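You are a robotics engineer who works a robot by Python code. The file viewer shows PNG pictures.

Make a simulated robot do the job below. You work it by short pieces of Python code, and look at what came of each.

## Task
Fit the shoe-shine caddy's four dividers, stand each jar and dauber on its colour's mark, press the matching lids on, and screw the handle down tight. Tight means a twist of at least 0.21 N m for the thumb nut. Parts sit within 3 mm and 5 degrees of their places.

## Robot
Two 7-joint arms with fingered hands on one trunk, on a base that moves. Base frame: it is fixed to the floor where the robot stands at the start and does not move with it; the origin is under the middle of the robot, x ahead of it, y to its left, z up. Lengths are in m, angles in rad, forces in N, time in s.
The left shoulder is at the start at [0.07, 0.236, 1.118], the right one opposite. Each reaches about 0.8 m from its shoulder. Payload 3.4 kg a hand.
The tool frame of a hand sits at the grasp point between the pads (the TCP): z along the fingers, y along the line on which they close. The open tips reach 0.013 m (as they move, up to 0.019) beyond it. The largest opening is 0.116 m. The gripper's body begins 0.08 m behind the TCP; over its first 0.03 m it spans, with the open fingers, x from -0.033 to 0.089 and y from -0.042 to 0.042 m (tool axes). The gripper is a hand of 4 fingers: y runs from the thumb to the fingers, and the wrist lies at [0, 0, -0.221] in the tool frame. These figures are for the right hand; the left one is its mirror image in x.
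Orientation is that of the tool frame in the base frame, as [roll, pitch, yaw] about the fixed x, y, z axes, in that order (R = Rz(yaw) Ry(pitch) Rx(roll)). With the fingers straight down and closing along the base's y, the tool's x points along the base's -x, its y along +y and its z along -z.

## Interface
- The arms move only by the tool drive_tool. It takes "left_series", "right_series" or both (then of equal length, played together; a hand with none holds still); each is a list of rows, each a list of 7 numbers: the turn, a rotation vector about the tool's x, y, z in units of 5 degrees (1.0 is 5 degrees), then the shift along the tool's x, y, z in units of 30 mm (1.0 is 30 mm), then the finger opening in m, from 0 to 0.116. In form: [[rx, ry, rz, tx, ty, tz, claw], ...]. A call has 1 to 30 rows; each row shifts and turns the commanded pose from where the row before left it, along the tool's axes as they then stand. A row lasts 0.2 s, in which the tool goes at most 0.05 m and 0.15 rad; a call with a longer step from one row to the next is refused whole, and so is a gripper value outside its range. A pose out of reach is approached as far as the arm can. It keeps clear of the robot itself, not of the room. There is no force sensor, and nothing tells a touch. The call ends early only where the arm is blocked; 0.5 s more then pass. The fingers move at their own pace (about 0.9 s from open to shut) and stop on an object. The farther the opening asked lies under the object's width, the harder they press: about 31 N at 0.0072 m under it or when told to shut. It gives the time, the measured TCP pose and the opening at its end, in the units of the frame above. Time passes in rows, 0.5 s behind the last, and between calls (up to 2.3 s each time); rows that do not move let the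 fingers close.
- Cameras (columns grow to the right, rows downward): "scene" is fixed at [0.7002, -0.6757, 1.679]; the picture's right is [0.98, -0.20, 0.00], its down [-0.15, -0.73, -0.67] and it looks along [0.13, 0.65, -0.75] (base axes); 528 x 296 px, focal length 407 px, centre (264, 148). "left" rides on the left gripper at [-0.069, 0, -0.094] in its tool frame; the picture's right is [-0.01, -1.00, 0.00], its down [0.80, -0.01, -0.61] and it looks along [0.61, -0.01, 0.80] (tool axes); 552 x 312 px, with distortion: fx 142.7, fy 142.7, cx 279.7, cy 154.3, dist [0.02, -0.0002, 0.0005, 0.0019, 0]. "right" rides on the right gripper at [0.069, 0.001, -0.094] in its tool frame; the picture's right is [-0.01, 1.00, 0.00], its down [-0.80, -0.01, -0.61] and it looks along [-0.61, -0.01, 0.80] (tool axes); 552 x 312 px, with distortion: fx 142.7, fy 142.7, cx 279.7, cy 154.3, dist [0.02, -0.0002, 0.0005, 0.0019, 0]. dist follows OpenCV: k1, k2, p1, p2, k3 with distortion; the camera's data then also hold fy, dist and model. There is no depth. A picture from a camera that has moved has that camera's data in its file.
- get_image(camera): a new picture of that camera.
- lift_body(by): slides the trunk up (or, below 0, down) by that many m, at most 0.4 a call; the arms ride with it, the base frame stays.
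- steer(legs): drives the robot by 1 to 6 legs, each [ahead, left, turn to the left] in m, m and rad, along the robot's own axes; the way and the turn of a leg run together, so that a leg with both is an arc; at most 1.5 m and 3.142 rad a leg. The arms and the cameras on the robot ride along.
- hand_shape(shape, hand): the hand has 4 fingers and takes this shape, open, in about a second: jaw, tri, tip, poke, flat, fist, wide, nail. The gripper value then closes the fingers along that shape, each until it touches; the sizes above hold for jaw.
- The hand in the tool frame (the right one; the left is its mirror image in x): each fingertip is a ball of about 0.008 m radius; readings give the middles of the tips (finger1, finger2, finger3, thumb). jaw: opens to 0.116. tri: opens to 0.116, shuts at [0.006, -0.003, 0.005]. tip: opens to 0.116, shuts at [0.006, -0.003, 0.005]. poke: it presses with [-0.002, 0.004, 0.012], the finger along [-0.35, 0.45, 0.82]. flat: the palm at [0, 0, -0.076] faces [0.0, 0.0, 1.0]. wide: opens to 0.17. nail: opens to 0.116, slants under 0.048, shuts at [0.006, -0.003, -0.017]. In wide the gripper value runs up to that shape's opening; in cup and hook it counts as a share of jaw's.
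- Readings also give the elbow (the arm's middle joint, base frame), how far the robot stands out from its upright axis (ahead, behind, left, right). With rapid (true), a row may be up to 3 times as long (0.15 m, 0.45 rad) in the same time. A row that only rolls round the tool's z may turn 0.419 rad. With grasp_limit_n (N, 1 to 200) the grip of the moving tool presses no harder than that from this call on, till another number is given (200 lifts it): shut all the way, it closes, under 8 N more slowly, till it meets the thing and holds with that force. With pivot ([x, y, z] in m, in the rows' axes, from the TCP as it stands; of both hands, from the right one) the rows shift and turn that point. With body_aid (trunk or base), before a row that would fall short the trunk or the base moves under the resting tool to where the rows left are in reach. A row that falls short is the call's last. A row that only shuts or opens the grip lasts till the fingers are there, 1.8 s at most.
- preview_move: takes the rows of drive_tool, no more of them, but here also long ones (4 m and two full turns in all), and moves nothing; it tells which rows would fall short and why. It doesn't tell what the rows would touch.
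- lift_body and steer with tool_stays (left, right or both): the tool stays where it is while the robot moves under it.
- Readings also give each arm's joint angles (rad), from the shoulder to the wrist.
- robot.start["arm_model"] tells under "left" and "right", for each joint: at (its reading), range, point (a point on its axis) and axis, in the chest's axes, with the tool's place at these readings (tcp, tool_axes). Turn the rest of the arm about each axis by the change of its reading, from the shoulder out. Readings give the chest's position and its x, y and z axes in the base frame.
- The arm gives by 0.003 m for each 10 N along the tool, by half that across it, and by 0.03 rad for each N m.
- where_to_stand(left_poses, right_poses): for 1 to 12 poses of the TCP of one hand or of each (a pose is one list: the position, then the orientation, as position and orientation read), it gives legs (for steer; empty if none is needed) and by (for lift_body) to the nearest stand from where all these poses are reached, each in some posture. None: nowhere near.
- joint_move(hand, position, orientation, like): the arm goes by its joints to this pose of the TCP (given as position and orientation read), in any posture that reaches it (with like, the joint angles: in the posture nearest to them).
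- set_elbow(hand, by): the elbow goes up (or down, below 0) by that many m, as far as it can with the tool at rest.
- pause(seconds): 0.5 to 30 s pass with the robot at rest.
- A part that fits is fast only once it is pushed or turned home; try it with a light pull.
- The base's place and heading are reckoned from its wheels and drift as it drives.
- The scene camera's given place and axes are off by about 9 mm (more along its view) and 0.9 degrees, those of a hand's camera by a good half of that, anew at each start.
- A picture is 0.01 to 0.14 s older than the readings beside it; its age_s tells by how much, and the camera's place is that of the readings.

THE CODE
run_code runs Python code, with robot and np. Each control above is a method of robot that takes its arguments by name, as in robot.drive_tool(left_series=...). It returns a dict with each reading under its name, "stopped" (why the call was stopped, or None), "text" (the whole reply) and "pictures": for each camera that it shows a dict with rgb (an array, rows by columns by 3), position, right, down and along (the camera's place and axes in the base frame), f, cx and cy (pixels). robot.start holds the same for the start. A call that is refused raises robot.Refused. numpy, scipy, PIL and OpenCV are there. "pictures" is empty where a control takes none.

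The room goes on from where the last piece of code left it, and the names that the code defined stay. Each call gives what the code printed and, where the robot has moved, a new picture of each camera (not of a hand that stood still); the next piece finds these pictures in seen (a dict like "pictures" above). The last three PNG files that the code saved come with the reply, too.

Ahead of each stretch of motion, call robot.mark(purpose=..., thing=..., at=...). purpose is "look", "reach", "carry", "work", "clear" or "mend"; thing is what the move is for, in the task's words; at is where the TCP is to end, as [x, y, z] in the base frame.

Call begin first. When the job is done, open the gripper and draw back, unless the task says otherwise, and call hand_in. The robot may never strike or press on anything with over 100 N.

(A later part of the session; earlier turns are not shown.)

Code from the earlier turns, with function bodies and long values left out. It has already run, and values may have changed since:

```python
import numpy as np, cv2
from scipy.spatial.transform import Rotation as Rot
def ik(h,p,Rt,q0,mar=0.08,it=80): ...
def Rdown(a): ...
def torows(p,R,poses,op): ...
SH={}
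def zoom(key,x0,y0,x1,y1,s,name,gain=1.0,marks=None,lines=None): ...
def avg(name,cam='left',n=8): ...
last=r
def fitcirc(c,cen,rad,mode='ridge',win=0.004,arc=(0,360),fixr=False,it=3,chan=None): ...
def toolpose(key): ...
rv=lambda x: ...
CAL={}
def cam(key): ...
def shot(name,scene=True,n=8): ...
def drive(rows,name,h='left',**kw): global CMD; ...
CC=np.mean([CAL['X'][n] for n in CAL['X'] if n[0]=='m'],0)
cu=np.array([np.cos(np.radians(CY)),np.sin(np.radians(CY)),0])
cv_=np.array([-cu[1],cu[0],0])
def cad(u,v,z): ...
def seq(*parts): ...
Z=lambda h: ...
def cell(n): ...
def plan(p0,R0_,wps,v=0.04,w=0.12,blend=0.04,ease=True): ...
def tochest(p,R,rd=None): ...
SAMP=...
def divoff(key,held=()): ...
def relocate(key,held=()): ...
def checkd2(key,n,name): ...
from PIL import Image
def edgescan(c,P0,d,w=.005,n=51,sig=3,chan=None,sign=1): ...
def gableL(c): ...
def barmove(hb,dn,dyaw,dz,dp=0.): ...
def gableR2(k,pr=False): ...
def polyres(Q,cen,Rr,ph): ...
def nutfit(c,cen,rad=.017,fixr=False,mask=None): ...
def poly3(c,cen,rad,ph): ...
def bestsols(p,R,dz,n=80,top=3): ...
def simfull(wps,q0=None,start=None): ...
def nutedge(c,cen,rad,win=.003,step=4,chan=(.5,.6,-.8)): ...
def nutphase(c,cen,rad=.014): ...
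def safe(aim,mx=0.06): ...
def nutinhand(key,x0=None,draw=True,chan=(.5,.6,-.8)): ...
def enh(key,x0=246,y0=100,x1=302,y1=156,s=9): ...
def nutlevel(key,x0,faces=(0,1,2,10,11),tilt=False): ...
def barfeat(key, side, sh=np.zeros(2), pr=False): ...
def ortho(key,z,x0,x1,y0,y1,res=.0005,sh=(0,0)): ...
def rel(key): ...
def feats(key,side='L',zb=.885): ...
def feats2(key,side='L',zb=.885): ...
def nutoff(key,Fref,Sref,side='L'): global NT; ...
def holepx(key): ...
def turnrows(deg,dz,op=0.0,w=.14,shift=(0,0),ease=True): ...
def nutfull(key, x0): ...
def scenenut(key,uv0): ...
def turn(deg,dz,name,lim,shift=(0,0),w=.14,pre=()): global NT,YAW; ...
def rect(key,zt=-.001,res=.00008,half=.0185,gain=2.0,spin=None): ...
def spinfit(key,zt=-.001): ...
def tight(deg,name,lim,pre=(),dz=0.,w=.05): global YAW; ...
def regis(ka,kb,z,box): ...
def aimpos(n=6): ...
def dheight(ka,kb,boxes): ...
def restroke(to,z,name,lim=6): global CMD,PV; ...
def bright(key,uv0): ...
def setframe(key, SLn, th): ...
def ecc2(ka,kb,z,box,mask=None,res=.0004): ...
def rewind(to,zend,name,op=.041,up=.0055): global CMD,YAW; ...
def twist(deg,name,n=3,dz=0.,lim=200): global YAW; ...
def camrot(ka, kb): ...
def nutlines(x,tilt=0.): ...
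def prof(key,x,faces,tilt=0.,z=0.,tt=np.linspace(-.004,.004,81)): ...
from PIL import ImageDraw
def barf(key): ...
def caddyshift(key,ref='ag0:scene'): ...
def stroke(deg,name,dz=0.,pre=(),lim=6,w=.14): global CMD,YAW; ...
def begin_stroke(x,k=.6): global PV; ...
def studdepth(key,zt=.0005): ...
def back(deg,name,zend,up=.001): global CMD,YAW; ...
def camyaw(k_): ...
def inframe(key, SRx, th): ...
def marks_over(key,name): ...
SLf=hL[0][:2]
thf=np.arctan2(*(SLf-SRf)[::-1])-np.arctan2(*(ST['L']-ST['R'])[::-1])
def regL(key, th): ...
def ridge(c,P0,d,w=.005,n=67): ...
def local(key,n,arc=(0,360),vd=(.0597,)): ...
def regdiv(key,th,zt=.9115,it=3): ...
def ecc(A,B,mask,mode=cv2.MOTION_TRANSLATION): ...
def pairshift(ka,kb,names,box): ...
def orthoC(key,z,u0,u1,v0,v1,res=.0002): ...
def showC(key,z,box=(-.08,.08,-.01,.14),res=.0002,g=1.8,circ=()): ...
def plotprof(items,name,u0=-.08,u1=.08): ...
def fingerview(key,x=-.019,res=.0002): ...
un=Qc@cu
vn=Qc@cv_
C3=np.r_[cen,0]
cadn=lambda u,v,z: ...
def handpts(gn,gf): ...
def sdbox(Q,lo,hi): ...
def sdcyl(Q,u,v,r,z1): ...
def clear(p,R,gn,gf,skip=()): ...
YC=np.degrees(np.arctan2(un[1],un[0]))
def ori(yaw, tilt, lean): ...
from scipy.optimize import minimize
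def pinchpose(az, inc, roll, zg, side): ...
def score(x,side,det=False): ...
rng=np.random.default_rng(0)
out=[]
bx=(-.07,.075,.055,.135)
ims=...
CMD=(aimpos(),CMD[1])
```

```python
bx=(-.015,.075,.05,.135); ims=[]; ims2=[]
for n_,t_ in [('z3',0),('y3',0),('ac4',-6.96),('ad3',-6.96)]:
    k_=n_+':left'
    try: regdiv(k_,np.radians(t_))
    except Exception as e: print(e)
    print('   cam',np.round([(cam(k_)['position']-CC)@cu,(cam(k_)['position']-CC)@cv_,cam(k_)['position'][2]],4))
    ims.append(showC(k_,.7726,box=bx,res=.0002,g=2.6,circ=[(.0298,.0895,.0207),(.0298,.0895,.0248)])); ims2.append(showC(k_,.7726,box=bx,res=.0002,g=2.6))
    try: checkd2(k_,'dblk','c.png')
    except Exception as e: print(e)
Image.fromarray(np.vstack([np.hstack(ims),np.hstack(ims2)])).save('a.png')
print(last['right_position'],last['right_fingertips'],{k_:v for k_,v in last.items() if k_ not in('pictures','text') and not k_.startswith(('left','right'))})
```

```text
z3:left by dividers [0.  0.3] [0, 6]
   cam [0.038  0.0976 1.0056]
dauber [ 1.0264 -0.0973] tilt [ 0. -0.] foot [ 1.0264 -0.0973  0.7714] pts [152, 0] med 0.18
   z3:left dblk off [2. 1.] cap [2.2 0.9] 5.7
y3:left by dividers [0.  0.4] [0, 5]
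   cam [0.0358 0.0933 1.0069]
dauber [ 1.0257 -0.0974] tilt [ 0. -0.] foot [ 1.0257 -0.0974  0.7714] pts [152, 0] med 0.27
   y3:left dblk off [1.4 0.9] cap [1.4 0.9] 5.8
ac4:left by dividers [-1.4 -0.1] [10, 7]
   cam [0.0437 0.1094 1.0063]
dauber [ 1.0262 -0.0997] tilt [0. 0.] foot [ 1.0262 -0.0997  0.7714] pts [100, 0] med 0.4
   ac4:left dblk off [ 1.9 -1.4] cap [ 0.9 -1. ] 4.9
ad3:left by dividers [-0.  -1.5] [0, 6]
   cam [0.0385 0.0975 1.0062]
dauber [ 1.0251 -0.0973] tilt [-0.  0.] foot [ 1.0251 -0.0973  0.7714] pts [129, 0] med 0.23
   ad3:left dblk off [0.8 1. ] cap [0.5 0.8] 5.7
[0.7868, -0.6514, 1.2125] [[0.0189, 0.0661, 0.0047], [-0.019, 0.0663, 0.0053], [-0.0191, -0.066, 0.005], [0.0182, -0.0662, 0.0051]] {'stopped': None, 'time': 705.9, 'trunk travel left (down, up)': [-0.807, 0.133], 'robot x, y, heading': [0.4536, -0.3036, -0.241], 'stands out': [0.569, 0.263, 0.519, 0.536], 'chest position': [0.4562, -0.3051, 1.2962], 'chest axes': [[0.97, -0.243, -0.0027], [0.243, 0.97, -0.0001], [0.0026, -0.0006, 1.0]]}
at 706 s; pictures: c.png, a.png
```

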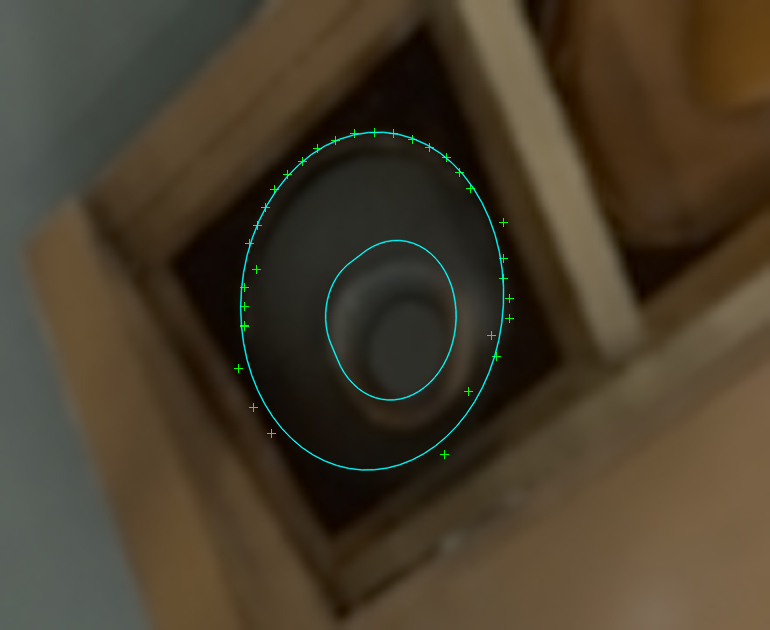

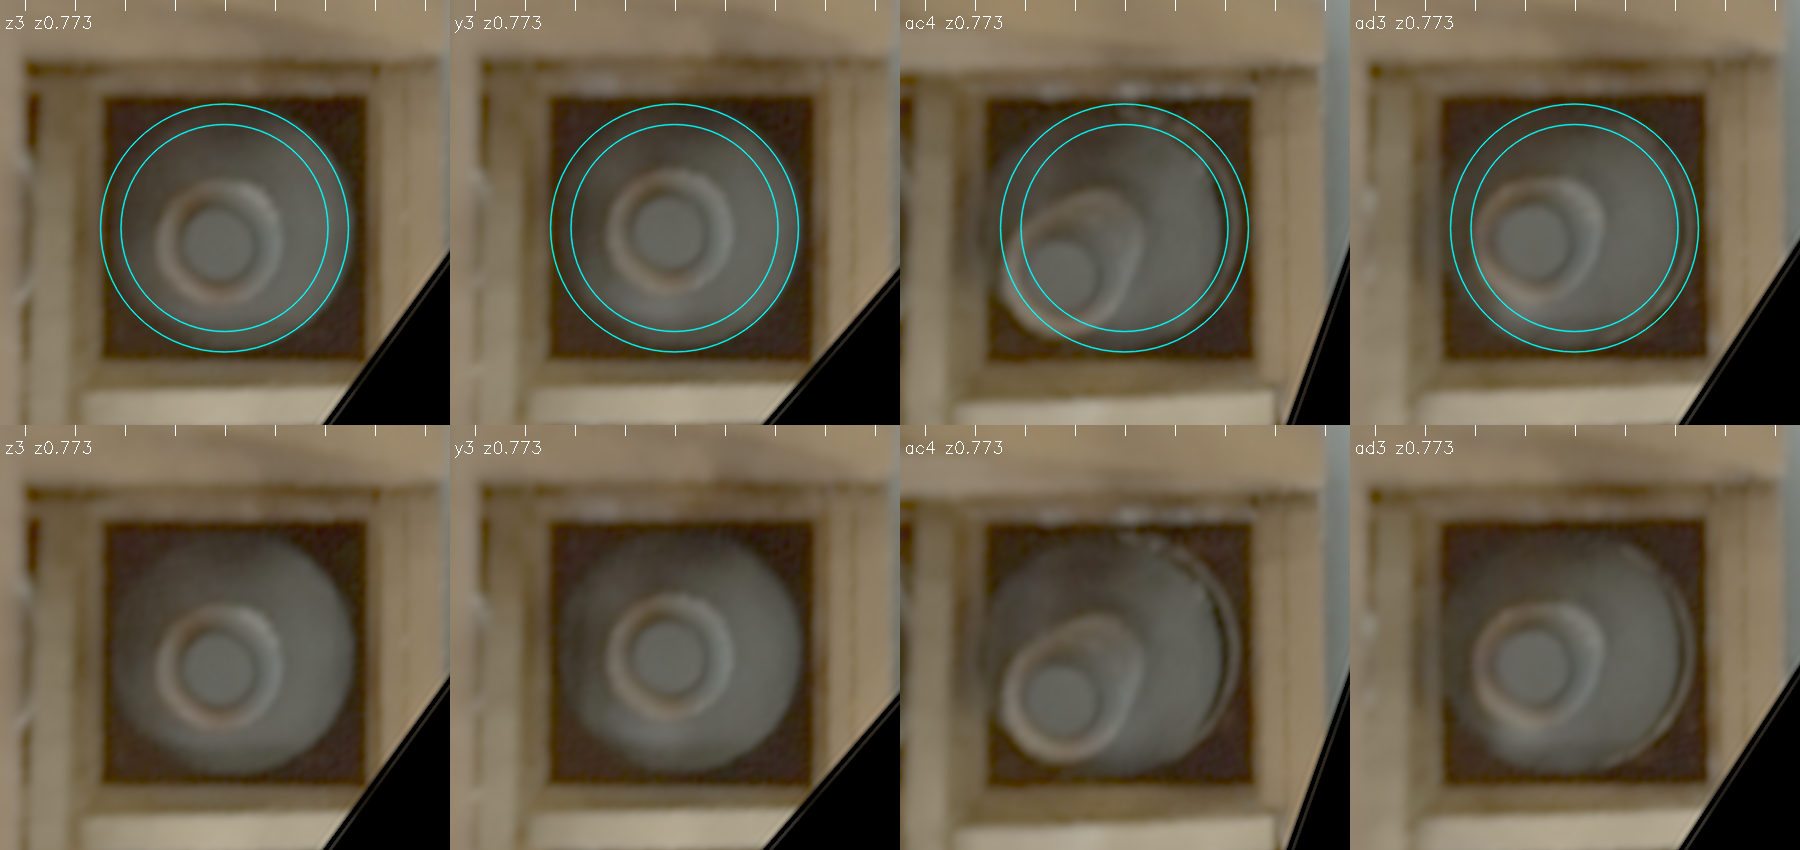

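```python
bx=(-.075,.015,.045,.135); ims=[]; ims2=[]
for n_,t_ in [('x4',0),('aa4',0),('ac7',-6.96),('ad5',-6.96)]:
    k_=n_+':left'; regL(k_,np.radians(t_))
    print(n_,'   cam',np.round([(cam(k_)['position']-CC)@cu,(cam(k_)['position']-CC)@cv_,cam(k_)['position'][2]],4))
    ims.append(showC(k_,.7726,box=bx,res=.0002,g=2.6)); ims2.append(showC(k_,.829,box=bx,res=.0002,g=2.6,circ=[(-.0298,.0895,.0244)]))
Image.fromarray(np.vstack([np.hstack(ims),np.hstack(ims2)])).save('a.png')
```

```text
x4    cam [-0.041  0.1    1.005]
aa4    cam [-0.0378  0.0986  1.005 ]
ac7    cam [-0.0278  0.0884  1.0054]
ad5    cam [-0.0272  0.0849  1.0055]
at 706 s; pictures: a.png
```

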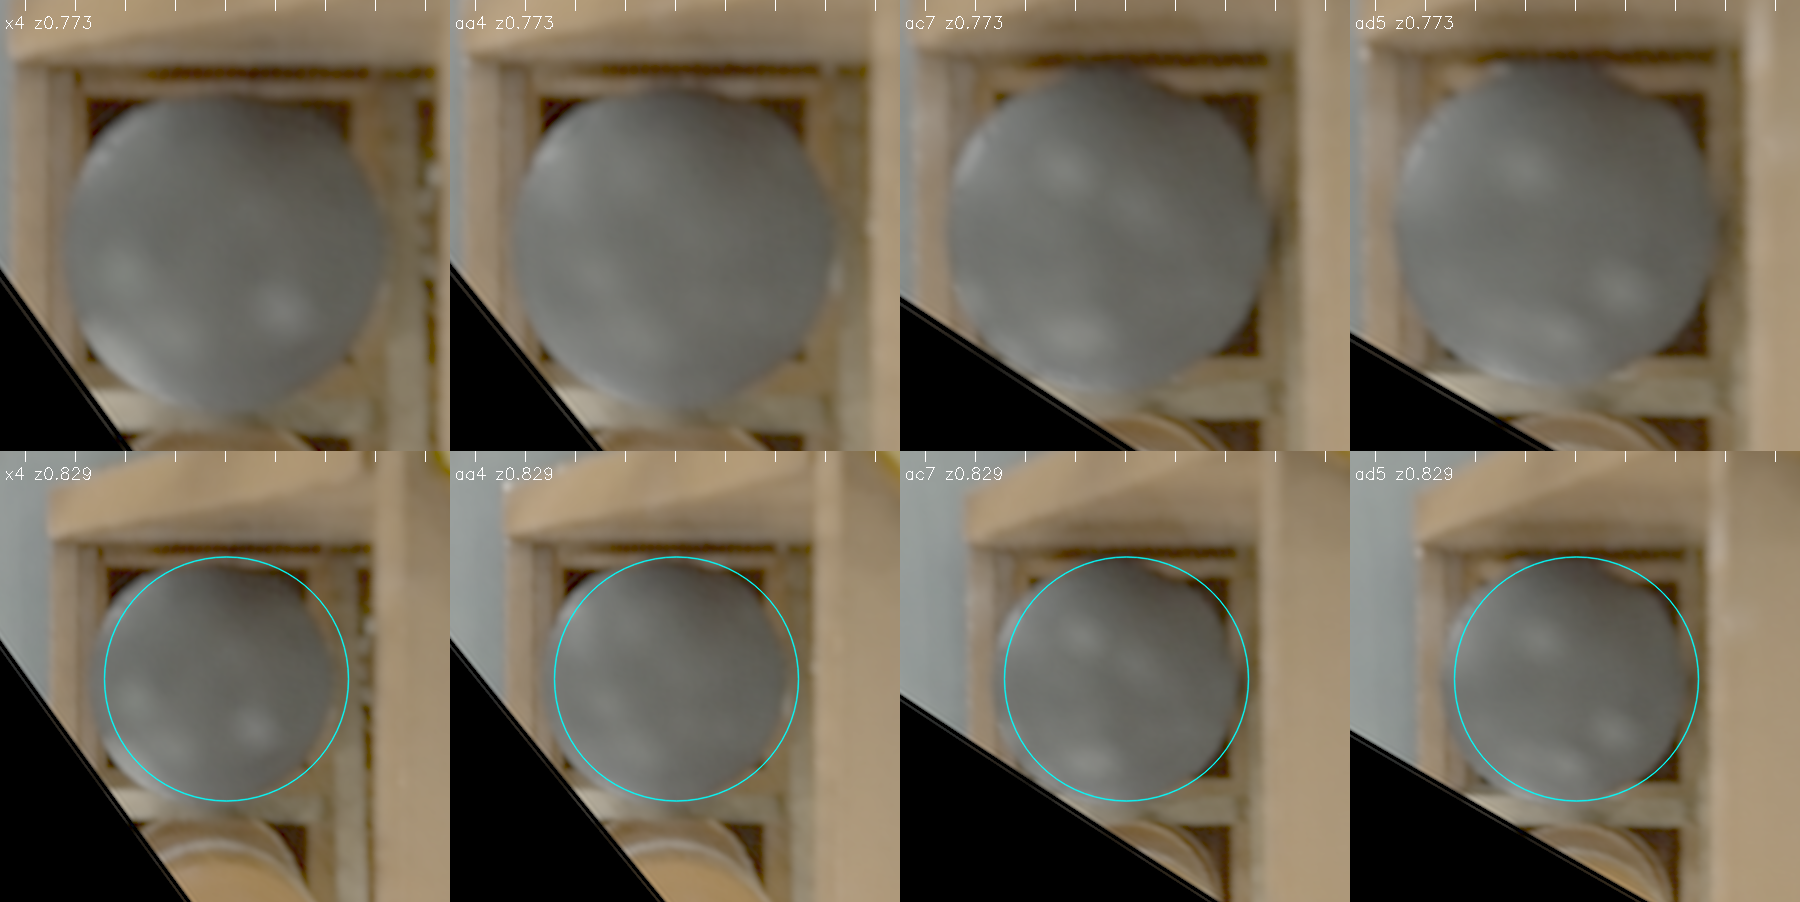

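```python
JB=np.array([-.0298-.002,.0298-.0019])
def pushpose(dr,lean,gap,z=.821,J=JB,g=.0062):
    d=np.cos(np.radians(dr))*un+np.sin(np.radians(dr))*vn; R=rv(np.cross([0,0,1.],-d)*np.radians(lean))@Rdown(YC+dr+180)
    tip=cadn(J[0],J[1],z)-d*(np.sqrt((.0245+.008)**2-g**2)+gap); return tip-R@[-.019,0,.004],R
for dr in(20,28,35):
    for lean in(15,22,30):
        p,R=pushpose(dr,lean,-.002); o=clear(p,R,.0062,.0062,('jbr',)); pc,Rc,_=tochest(p,R); q,e,_=ik('left',pc,Rc,[1.2,.8,-1.6,1.8,1.3,-1.,2.5],mar=.02)
        cp=p+R@CAL['tm']; print(dr,lean,{k_:v for k_,v in o.items() if v<25},np.round(q,2),round(e,4),'cam uvz',np.round([(cp-C3)@un,(cp-C3)@vn,cp[2]],3))
```

```text
20 15 {'bar': 19.7, 'rim': 6.0, 'jred': 5.9} [ 0.55  0.9  -1.18  1.8   0.61 -1.22  2.98] 0.0 cam uvz [-0.04   0.024  0.927]
20 22 {'rim': 6.0, 'jred': 6.4} [ 0.33  0.84 -0.99  1.84  0.35 -1.26  2.97] 0.0 cam uvz [-0.052  0.02   0.929]
20 30 {'rim': 6.0, 'jred': 6.8} [ 0.14  0.77 -0.85  1.87  0.08 -1.25  2.97] 0.0001 cam uvz [-0.066  0.015  0.929]
28 15 {'bar': 19.2, 'rim': 6.0, 'jred': 1.3} [ 0.35  0.77 -0.91  1.77  0.49 -1.36  2.98] 0.0 cam uvz [-0.039  0.023  0.927]
28 22 {'rim': 6.0, 'jred': 1.4} [ 0.21  0.69 -0.8   1.81  0.25 -1.38  2.97] 0.0001 cam uvz [-0.05   0.017  0.929]
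28 30 {'rim': 6.0, 'jred': 1.5} [ 0.07  0.6  -0.71  1.82 -0.02 -1.35  2.96] 0.0 cam uvz [-0.064  0.01   0.929]
35 15 {'bar': 18.2, 'rim': 6.0, 'jred': -1.7} [ 0.24  0.62 -0.71  1.74  0.36 -1.47  2.97] 0.0 cam uvz [-0.038  0.022  0.927]
35 22 {'bar': 24.7, 'rim': 5.5, 'jred': -2.0} [ 0.13  0.54 -0.65  1.77  0.13 -1.46  2.96] 0.0 cam uvz [-0.049  0.015  0.929]
35 30 {'rim': 3.1, 'jred': -2.6} [ 0.03  0.45 -0.61  1.77 -0.13 -1.42  2.95] 0.0 cam uvz [-0.061  0.006  0.929]
at 706 s; pictures: none, as the robot has not moved
```

```python
def pushpose2(dr,dh,lean,gap,z=.821,J=JB,g=.0062,side=0):
    dv=lambda a:np.cos(np.radians(a))*un+np.sin(np.radians(a))*vn
    R=rv(dv(dh)*np.radians(side))@rv(np.cross([0,0,1.],-dv(dh))*np.radians(lean))@Rdown(YC+dh+180)
    tip=cadn(J[0],J[1],z)-dv(dr)*(.0245+.008+gap); return tip-R@[-.019,g,.004],R
q0=[1.2,.8,-1.6,1.8,1.3,-1.,2.5]
def linkclear(p,R,g=.0062):
    H,r=handpts(g,g); W=p+H@R.T; Q=np.c_[(W-C3)@un,(W-C3)@vn,W[:,2]]; d=sdcyl(Q,JB[0],JB[1],.0245,.8305)-r; m=H[:,2]<-.004; return round(d[m].min()*1e3,1)
for dr,dh in((25,0),(25,8),(30,0),(30,8),(35,8)):
    for lean in(20,28):
        p,R=pushpose2(dr,dh,lean,0); lc=linkclear(p,R); p,R=pushpose2(dr,dh,lean,-.002); o=clear(p,R,.0062,.0062,('jbr',)); pc,Rc,_=tochest(p,R); q,e,_=ik('left',pc,Rc,q0,mar=.02)
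        cp=p+R@CAL['tm']; print(dr,dh,lean,'link',lc,{k_:v for k_,v in o.items() if v<25},np.round(q,2),round(e,4),'cam uvz',np.round([(cp-C3)@un,(cp-C3)@vn,cp[2]],3),'y.v',round(R[:,1]@vn,2))
```

```text
25 0 20 link -0.3 {'rim': 6.0, 'jred': 6.7} [ 1.    1.   -1.8   1.86  0.59 -0.92  2.96] 0.0 cam uvz [-0.047  0.008  0.928] y.v 1.0
25 0 28 link 0.8 {'rim': 6.0, 'jred': 7.9} [ 0.64  1.02 -1.47  1.9   0.3  -0.95  2.98] 0.0 cam uvz [-0.062  0.008  0.929] y.v 1.0
25 8 20 link 0.8 {'rim': 6.0, 'jred': 3.8} [ 0.75  0.97 -1.49  1.85  0.54 -1.06  2.98] 0.0001 cam uvz [-0.046  0.01   0.928] y.v 0.99
25 8 28 link 1.9 {'rim': 6.0, 'jred': 4.9} [ 0.41  0.94 -1.18  1.89  0.25 -1.09  2.97] 0.0001 cam uvz [-0.061  0.008  0.929] y.v 0.99
30 0 20 link -0.9 {'rim': 6.0, 'jred': 4.4} [ 1.01  0.99 -1.8   1.86  0.6  -0.92  2.96] 0.0 cam uvz [-0.046  0.006  0.928] y.v 1.0
30 0 28 link 0.1 {'rim': 6.0, 'jred': 5.7} [ 0.65  1.02 -1.47  1.9   0.3  -0.96  2.98] 0.0 cam uvz [-0.061  0.006  0.929] y.v 1.0
30 8 20 link 0.1 {'rim': 6.0, 'jred': 1.5} [ 0.75  0.96 -1.49  1.85  0.55 -1.06  2.98] 0.0001 cam uvz [-0.045  0.007  0.928] y.v 0.99
30 8 28 link 1.2 {'rim': 6.0, 'jred': 2.6} [ 0.42  0.93 -1.19  1.88  0.25 -1.1   2.97] 0.0001 cam uvz [-0.06   0.005  0.929] y.v 0.99
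35 8 20 link -0.5 {'rim': 6.0, 'jred': -0.8} [ 0.76  0.96 -1.49  1.84  0.55 -1.07  2.98] 0.0001 cam uvz [-0.044  0.005  0.928] y.v 0.99
35 8 28 link 0.6 {'rim': 6.0, 'jred': 0.3} [ 0.43  0.92 -1.19  1.88  0.25 -1.1   2.97] 0.0001 cam uvz [-0.059  0.003  0.929] y.v 0.99
at 706 s; pictures: none, as the robot has not moved
```

```python
DR,LE=22,18
pp,Rp=pushpose(DR,LE,0); dP=np.cos(np.radians(DR))*un+np.sin(np.radians(DR))*vn
hv=(pp-dP*.007+Z(.012),Rp); mid=(hv[0]-dP*.012+Z(.085),Rot.from_matrix([CMD[1],Rp]).mean([.2,.8]).as_matrix())
wps=[mid,hv]; simfull(wps+[(pp+dP*.003,Rp)])
rows=seq((wps,0.0,dict(v=.03,w=.12,blend=.04))); print(len(rows),robot.preview_move(left_series=rows+torows(*hv,[(pp,Rp),(pp+dP*.003,Rp)],0.))['text'][:300])
for p,R in plan(*CMD,wps,v=.03,w=.12,blend=.04):
    o=clear(p,R,.0062,.0062); o2=clear(p,R,.04,.04); print(np.round(p,3),min(o,key=o.get),min(o.values()),min(o2.values()))
```

```text
[ 0.91 -0.17  0.92] 207 [ 1.43  1.01 -1.99  2.1   0.93 -1.23 -2.71] e 0.0002 step 0.05
    [ 0.92 -0.17  0.83] 193 [ 1.28  0.88 -2.09  1.88  0.73 -1.02 -2.83] e 0.0002 step 0.05
    [ 0.93 -0.16  0.82] 193 [ 1.26  0.86 -2.09  1.81  0.73 -0.98 -2.85] e 0.0002 step 0.07
16 every row is in reach
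left fingertips at the last pose, as now bent (base frame): [[0.941, -0.119, 0.821], [0.906, -0.128, 0.809], [0.927, -0.212, 0.809], [0.961, -0.203, 0.82]]
[ 1.    -0.141  0.985] bar 74.4 76.0
[ 0.99  -0.144  0.978] bar 66.7 67.7
[ 0.981 -0.147  0.97 ] bar 60.4 60.2
[ 0.971 -0.15   0.963] bar 56.3 52.7
[ 0.962 -0.153  0.956] bar 52.7 45.2
[ 0.953 -0.156  0.948] bar 50.0 40.4
[ 0.943 -0.159  0.941] bar 49.0 37.1
[ 0.934 -0.162  0.933] bar 49.3 33.5
[ 0.927 -0.164  0.925] bar 49.7 31.7
[ 0.922 -0.166  0.916] bar 50.1 31.7
[ 0.916 -0.168  0.895] bar 49.2 32.1
[ 0.917 -0.168  0.872] jbr 39.3 31.8
[ 0.919 -0.167  0.854] jbr 23.1 18.0
[ 0.921 -0.167  0.842] jbr 13.0 5.6
[ 0.922 -0.166  0.834] jbr 8.4 -2.0
[ 0.923 -0.166  0.831] jbr 6.9 -5.5
at 706 s; pictures: scene
```

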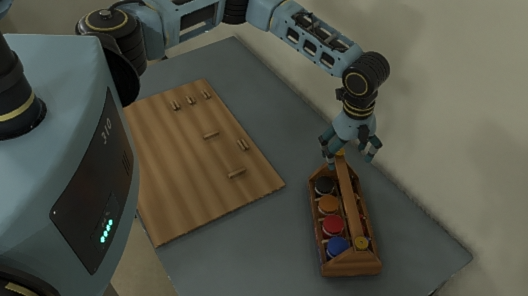

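```python
hv=(pp-dP*.007+Z(.015),Rp); rows=seq(([mid,hv],0.0,dict(v=.03,w=.12,blend=.04)))
robot.mark(purpose='mend',thing='brown jar',at=[float(a) for a in hv[0]])
drive(rows,'an1',grasp_limit_n=10); shot('an1',n=12)
key='an1:left'; setframe(key,SLf,thf); c=cam(key); print('cam',np.round([(c['position']-CC)@cu,(c['position']-CC)@cv_,c['position'][2]],4))
bx=(-.085,.02,-.035,.135)
Image.fromarray(np.hstack([showC(key,.7726,box=bx,g=2.),showC(key,.804,box=bx,g=2.),showC(key,.829,box=bx,g=2.,circ=[(-.0298,v,.0244) for v in(.0895,.0298,-.0298)])])).save('a.png')
```

```text
t 709.7 stop None p [ 0.923  -0.1696  0.8346] yaw 194.07 lean [17.12  4.27] w 0.0001 q [1.283, 0.873, -2.086, 1.878, 0.73, -1.028, -2.81] elb [0.801, 0.0513, 1.232] chest [0.4552, -0.3048, 1.3001]
   meas-cmd [ 0.4 -3.4  0.7] [-0.04  0.06  0.82]
an1 pose [ 0.9237 -0.1686  0.835 ] yaw 194.01 lean [17.05  4.25] tips [[-0.0186, 0.0068, 0.0031], [0.0181, 0.0068, 0.005], [0.0192, -0.0042, 0.004], [-0.0178, -0.0044, 0.0044]]
cam [-0.0514  0.0176  0.9437]
at 710 s; pictures: scene, left, a.png
```

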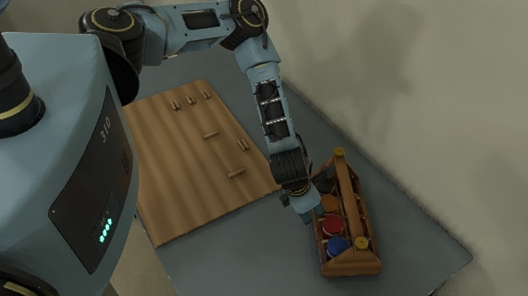

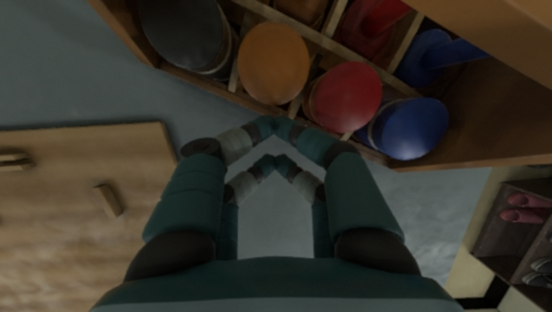

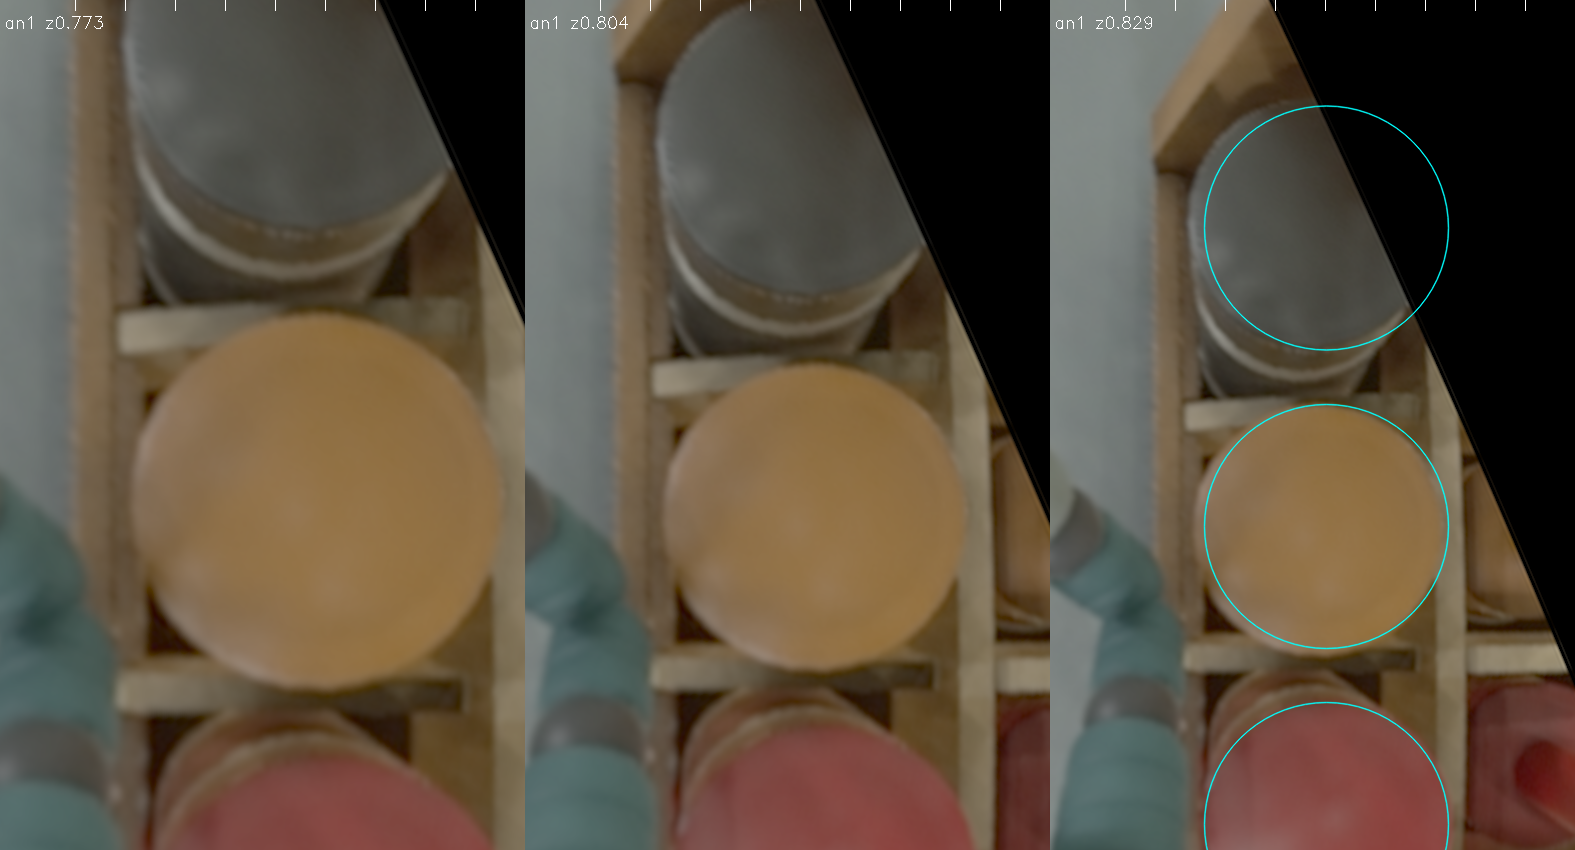

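```python
avg('an2','left',30); avg('an2','scene',16); key='an2:left'; setframe(key,SLf,thf)
try: print('divoff',divoff(key))
except Exception as e: print(e)
print([s for s in SAMP if s[0]=='l'][::4])
def plotprof2(items,name,u0=-.075,u1=.005):
    W_=Image.new('RGB',(1600,230*len(items)),'white'); d_=ImageDraw.Draw(W_)
    for r_,(k_,z,va,vb) in enumerate(items):
        V=orthoC(k_,z,u0,u1,va,vb,.00005).mean(0); oy=r_*230
        for m in range(int(round(u0*1000)),int(round(u1*1000))):
            d_.line([(m-u0*1000)*20,oy+(0 if m%5==0 else 205),(m-u0*1000)*20,oy+220],fill='lightgray')
            if m%5==0: d_.text(((m-u0*1000)*20+2,oy+218),str(m),fill='black')
        for ch,col in enumerate(('red','green','blue')): d_.line([(i,oy+215-V[i,ch]*1.9) for i in range(len(V))],fill=col)
        d_.text((3,oy+3),f'{k_} z{z} v{va}..{vb}',fill='black')
    W_.save(name)
plotprof2([(key,.828,.086,.092),(key,.828,.026,.032),(key,.804,.098,.108),(key,.804,.028,.034),(key,.7726,.006,.009)],'b.png')
a=[zoom(k_,310,170,356,240,12,'a.png',1.4) for k_ in('am2:scene','an2:scene')]; Image.fromarray(np.hstack(a)).save('a.png')
zoom(key,110,0,460,175,5,'c.png',2.);
```

```text
divoff (array([-0.0012,  0.001 ]), (np.int64(3), np.int64(10)))
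[('l', 0, np.float64(-0.108), np.float64(0.802941758944087)), ('l', 0, np.float64(-0.08399999999999998), np.float64(0.8056920416831574)), ('l', 0, np.float64(-0.04199999999999994), np.float64(0.8091192765476372)), ('l', 0, np.float64(-0.01799999999999992), np.float64(0.8101995664094847)), ('l', 0, np.float64(0.02400000000000012), np.float64(0.8099957589319484)), ('l', 0, np.float64(0.04800000000000014), np.float64(0.8087441306166827)), ('l', 0, np.float64(0.09000000000000018), np.float64(0.8050562960827204))]
at 710 s; pictures: b.png, a.png, c.png
```

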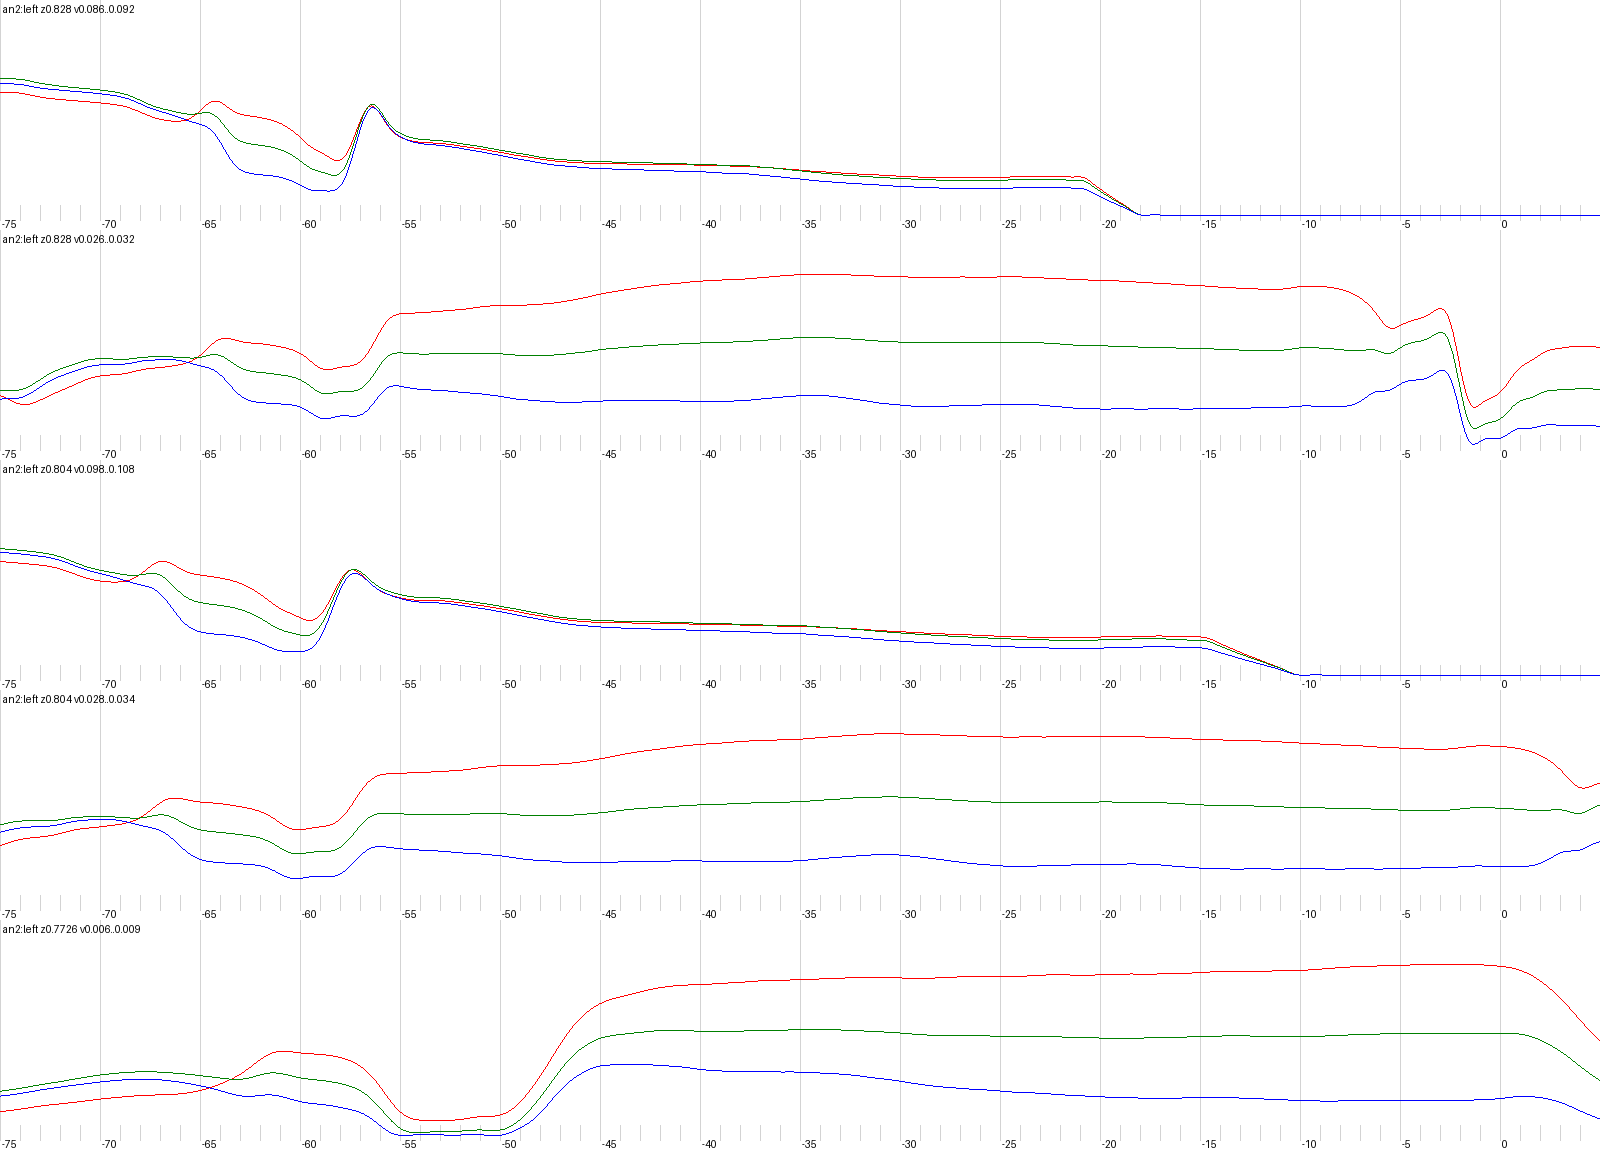

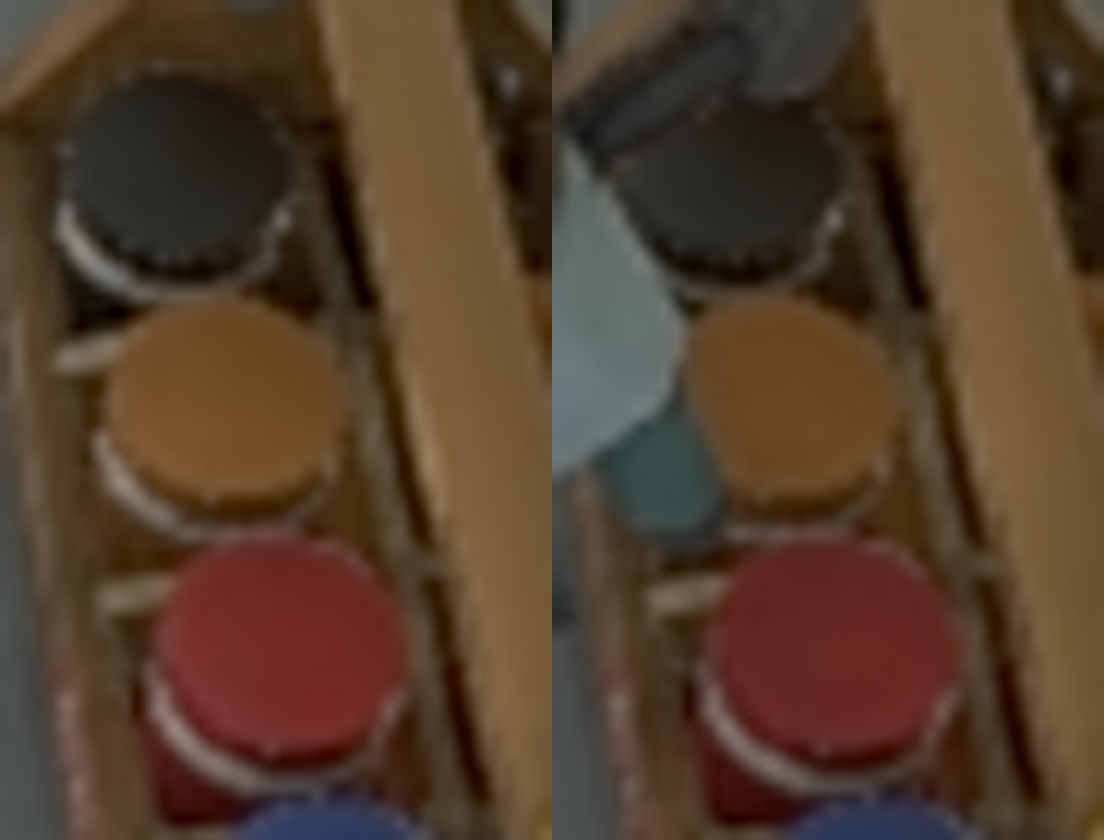

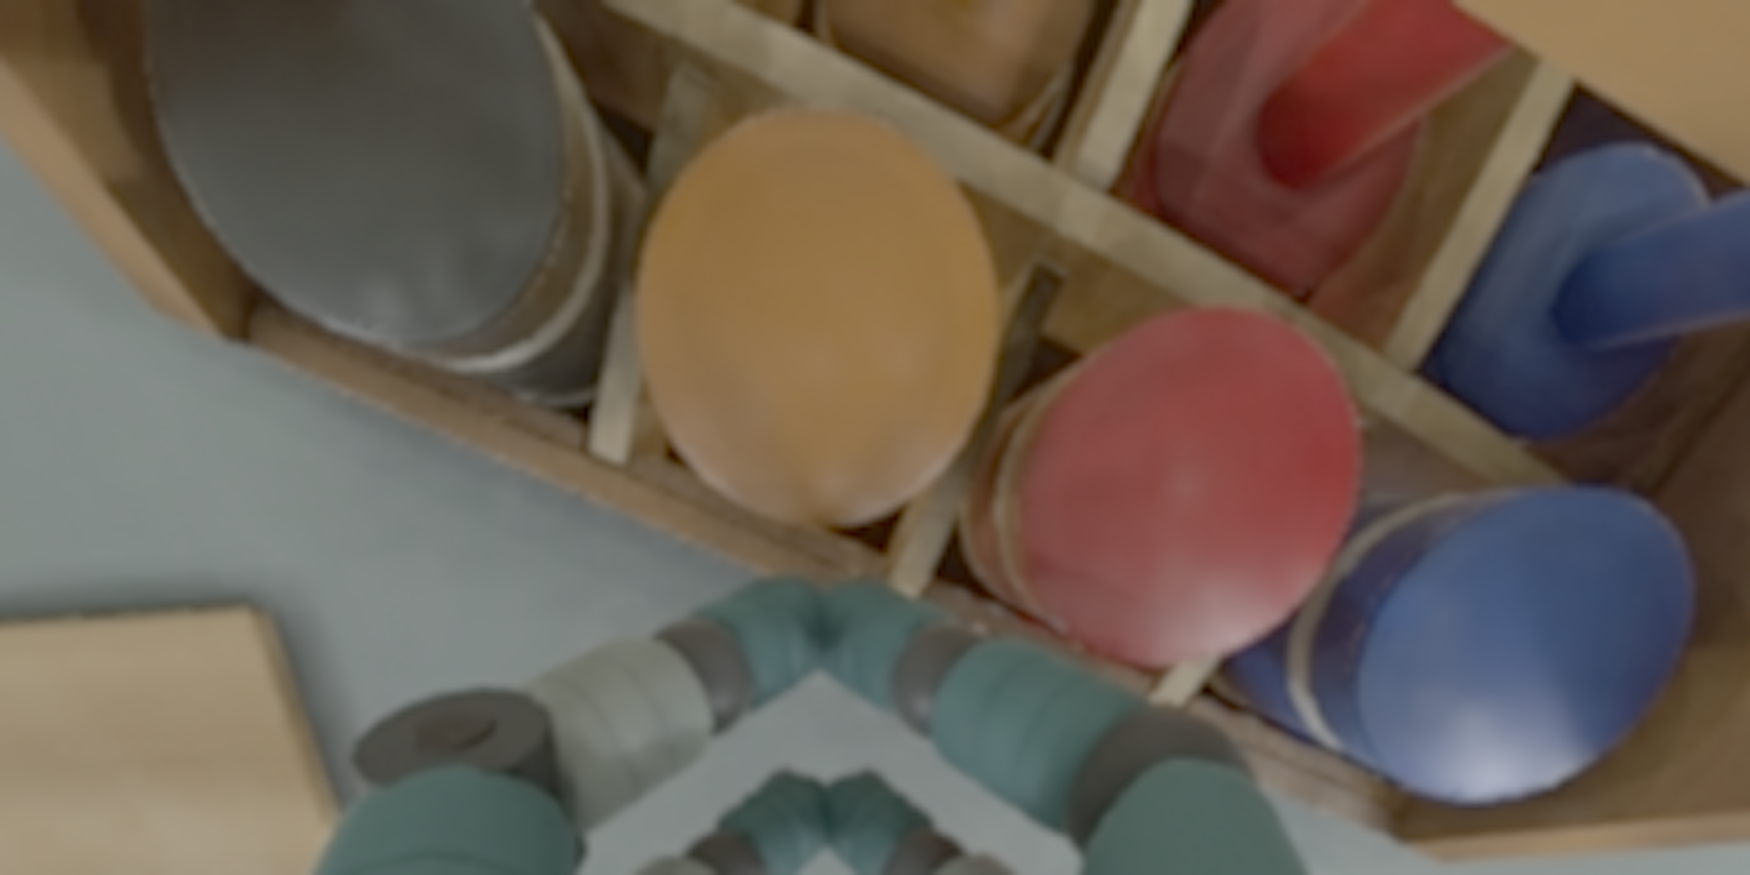

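```python
def lidfit(key,xy,z=.8288):
    for d_ in(CAL['tp'],CAL['cams']): d_.pop(key,None)
    c=cam(key); q,rr,e,kk=fitcirc(c,np.r_[xy[:2],z],.0249,'edge',win=.003); p,R=toolpose(key)
    t=np.array(SH[key]['read']['left_fingertips']); mid=p+R@[-.0186,(t[0,1]+t[3,1])/2,.004]; rel=q-mid
    print(key,'lid',np.round(q[:2],4),'r %.1f e %.2f'%(rr*1e3,e*1e3),'along %.1f across %.1f'%(rel@dP*1e3,rel@np.cross([0,0,1.],dP)*1e3),'tips z %.4f'%mid[2]); return q,mid
q,mid_=lidfit('an2:left',cadn(*JB,0))
tgt=np.r_[q[:2]-dP[:2]*(.0324+.002),.821]; mv=tgt-mid_; print(np.round(mv*1e3,1))
CMD=(aimpos(),CMD[1]); aim=(CMD[0]+mv,CMD[1]); m1=(CMD[0]+mv*[.45,.45,.8],CMD[1])
rows=seq(([m1,aim],0.0,dict(v=.006,blend=.005))); print(len(rows))
robot.mark(purpose='mend',thing='brown jar',at=[float(a) for a in aim[0]])
drive(rows,'an3'); shot('an3',n=12); q3,m3=lidfit('an3:left',q)
key='an3:left'; setframe(key,SLf,thf); bx=(-.085,.02,-.035,.135)
Image.fromarray(np.hstack([showC(key,.7726,box=bx,g=2.),showC(key,.804,box=bx,g=2.),showC(key,.829,box=bx,g=2.,circ=[(-.0298,v,.0249) for v in(.0895,.0298,-.0298)])])).save('a.png')
```

```text
an2:left lid [ 0.9797 -0.1523] r 25.0 e 0.12 along 39.3 across 1.5 tips z 0.8369
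[  4.4   2.6 -15.9]
5
t 711.2 stop None p [ 0.9275 -0.1651  0.8183] yaw 194.07 lean [17.08  4.19] w 0.0001 q [1.251, 0.852, -2.091, 1.824, 0.714, -0.991, -2.81] elb [0.8019, 0.0458, 1.2252] chest [0.4552, -0.3048, 1.3001]
   meas-cmd [0.4 0.1 0.3] [-0.11  0.1   0.8 ]
an3 pose [ 0.9273 -0.1655  0.8192] yaw 194.05 lean [17.01  4.19] tips [[-0.0186, 0.0068, 0.0031], [0.0181, 0.0068, 0.005], [0.0192, -0.0042, 0.004], [-0.0178, -0.0044, 0.0044]]
an3:left lid [ 0.9801 -0.1524] r 25.0 e 0.11 along 35.5 across -0.8 tips z 0.8211
at 711 s; pictures: scene, left, a.png
```

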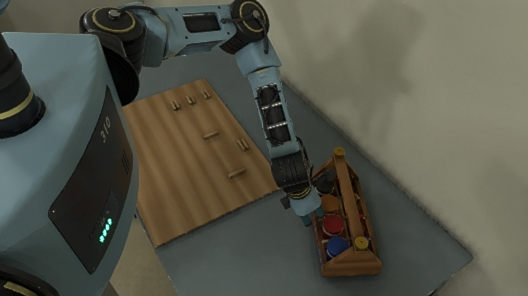

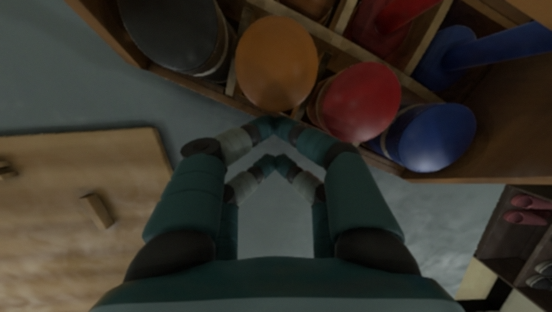

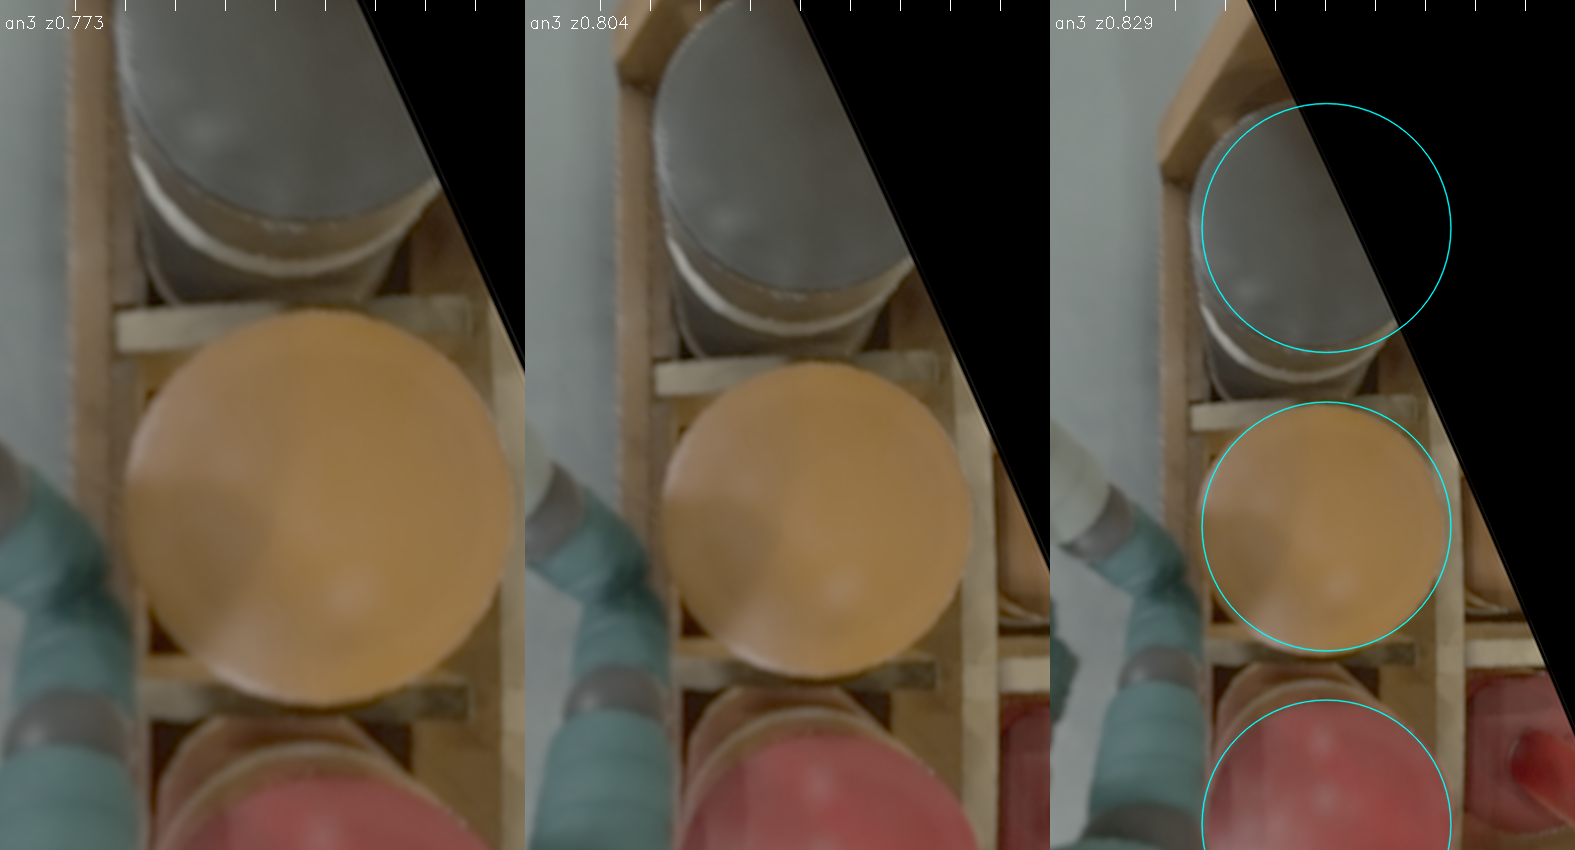

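```python
def jaroff(key,n):
    setframe(key,SLf,thf); c=cam(key); m=cell('j'+n); v0=(m[:2]-CC[:2])@cv_[:2]
    wo=np.median([edgescan(c,cad(-.0672,v0+dv,.804),cu,w=.003,n=41,sig=4,chan=[1,0,-1.])[0] for dv in np.linspace(.008,.024,7)])
    lf=np.median([edgescan(c,cad(.003,v0+dv,.8098 if n=='br' else .807),cu,w=.004,n=41,sig=3,chan=[-1,-1,-1.])[0] for dv in np.linspace(-.018,.0,7)])
    ds=[np.median([ridge(c,cad(u,v,.8035),cv_)[0] for u in(-.057,-.055,-.053)]) for v in([.0597,0] if n=='br' else [.0597])]
    q,rr,e,kk=fitcirc(c,m+Z(.8288),.0249,'edge',win=.004); o=q-m
    print(key,n,'lid',np.round(o[:2]*1e3,1),'r %.1f'%(rr*1e3),'wall %.1f longdiv %.1f'%(wo*1e3,lf*1e3),'div',np.round(np.array(ds)*1e3,1),'=> u %.1f / %.1f  v %.1f'%((o[0]-wo)*1e3,(o[0]-lf)*1e3,(o[1]-ds[0])*1e3))
jaroff('an2:left','br'); jaroff('an3:left','br')
aim=(CMD[0]+dP*.0049,CMD[1]); rows=seq(([aim],0.0,dict(v=.0013,ease=False)))
robot.mark(purpose='mend',thing='brown jar',at=[float(a) for a in aim[0]])
drive(rows,'an4'); shot('an4',n=12); q4,m4=lidfit('an4:left',q); jaroff('an4:left','br')
Image.fromarray(np.hstack([showC(k_,.829,box=bx,g=2.,circ=[(-.0298,v,.0249) for v in(.0895,.0298,-.0298)]) for k_ in('an3:left','an4:left')])).save('a.png')
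```

```text
an2:left br lid [-1.7 -0.7] r 25.0 wall 0.3 longdiv 3.0 div [-0.2  0.3] => u -2.0 / -4.7  v -0.5
an3:left br lid [-1.4 -0.7] r 25.0 wall 0.8 longdiv 3.3 div [-0.2  0.5] => u -2.2 / -4.6  v -0.5
t 712.4 stop None p [ 0.9318 -0.1651  0.8182] yaw 194.07 lean [17.12  4.27] w 0.0001 q [1.253, 0.85, -2.089, 1.803, 0.726, -0.979, -2.826] elb [0.8054, 0.0442, 1.2241] chest [0.455, -0.3048, 1.3001]
   meas-cmd [-0.1 -1.   0.2] [-0.04  0.06  0.82]
an4 pose [ 0.9324 -0.1645  0.8184] yaw 194.07 lean [17.07  4.2 ] tips [[-0.0194, 0.0065, 0.005], [0.0181, 0.0068, 0.005], [0.0184, -0.0044, 0.005], [-0.0178, -0.0044, 0.0044]]
an4:left lid [ 0.9809 -0.1526] r 24.9 e 0.10 along 30.9 across -0.9 tips z 0.8202
an4:left br lid [-0.6 -0.8] r 24.9 wall 0.8 longdiv 2.5 div [-0.8  3.9] => u -1.4 / -3.0  v 0.0
at 712 s; pictures: scene, left, a.png
```

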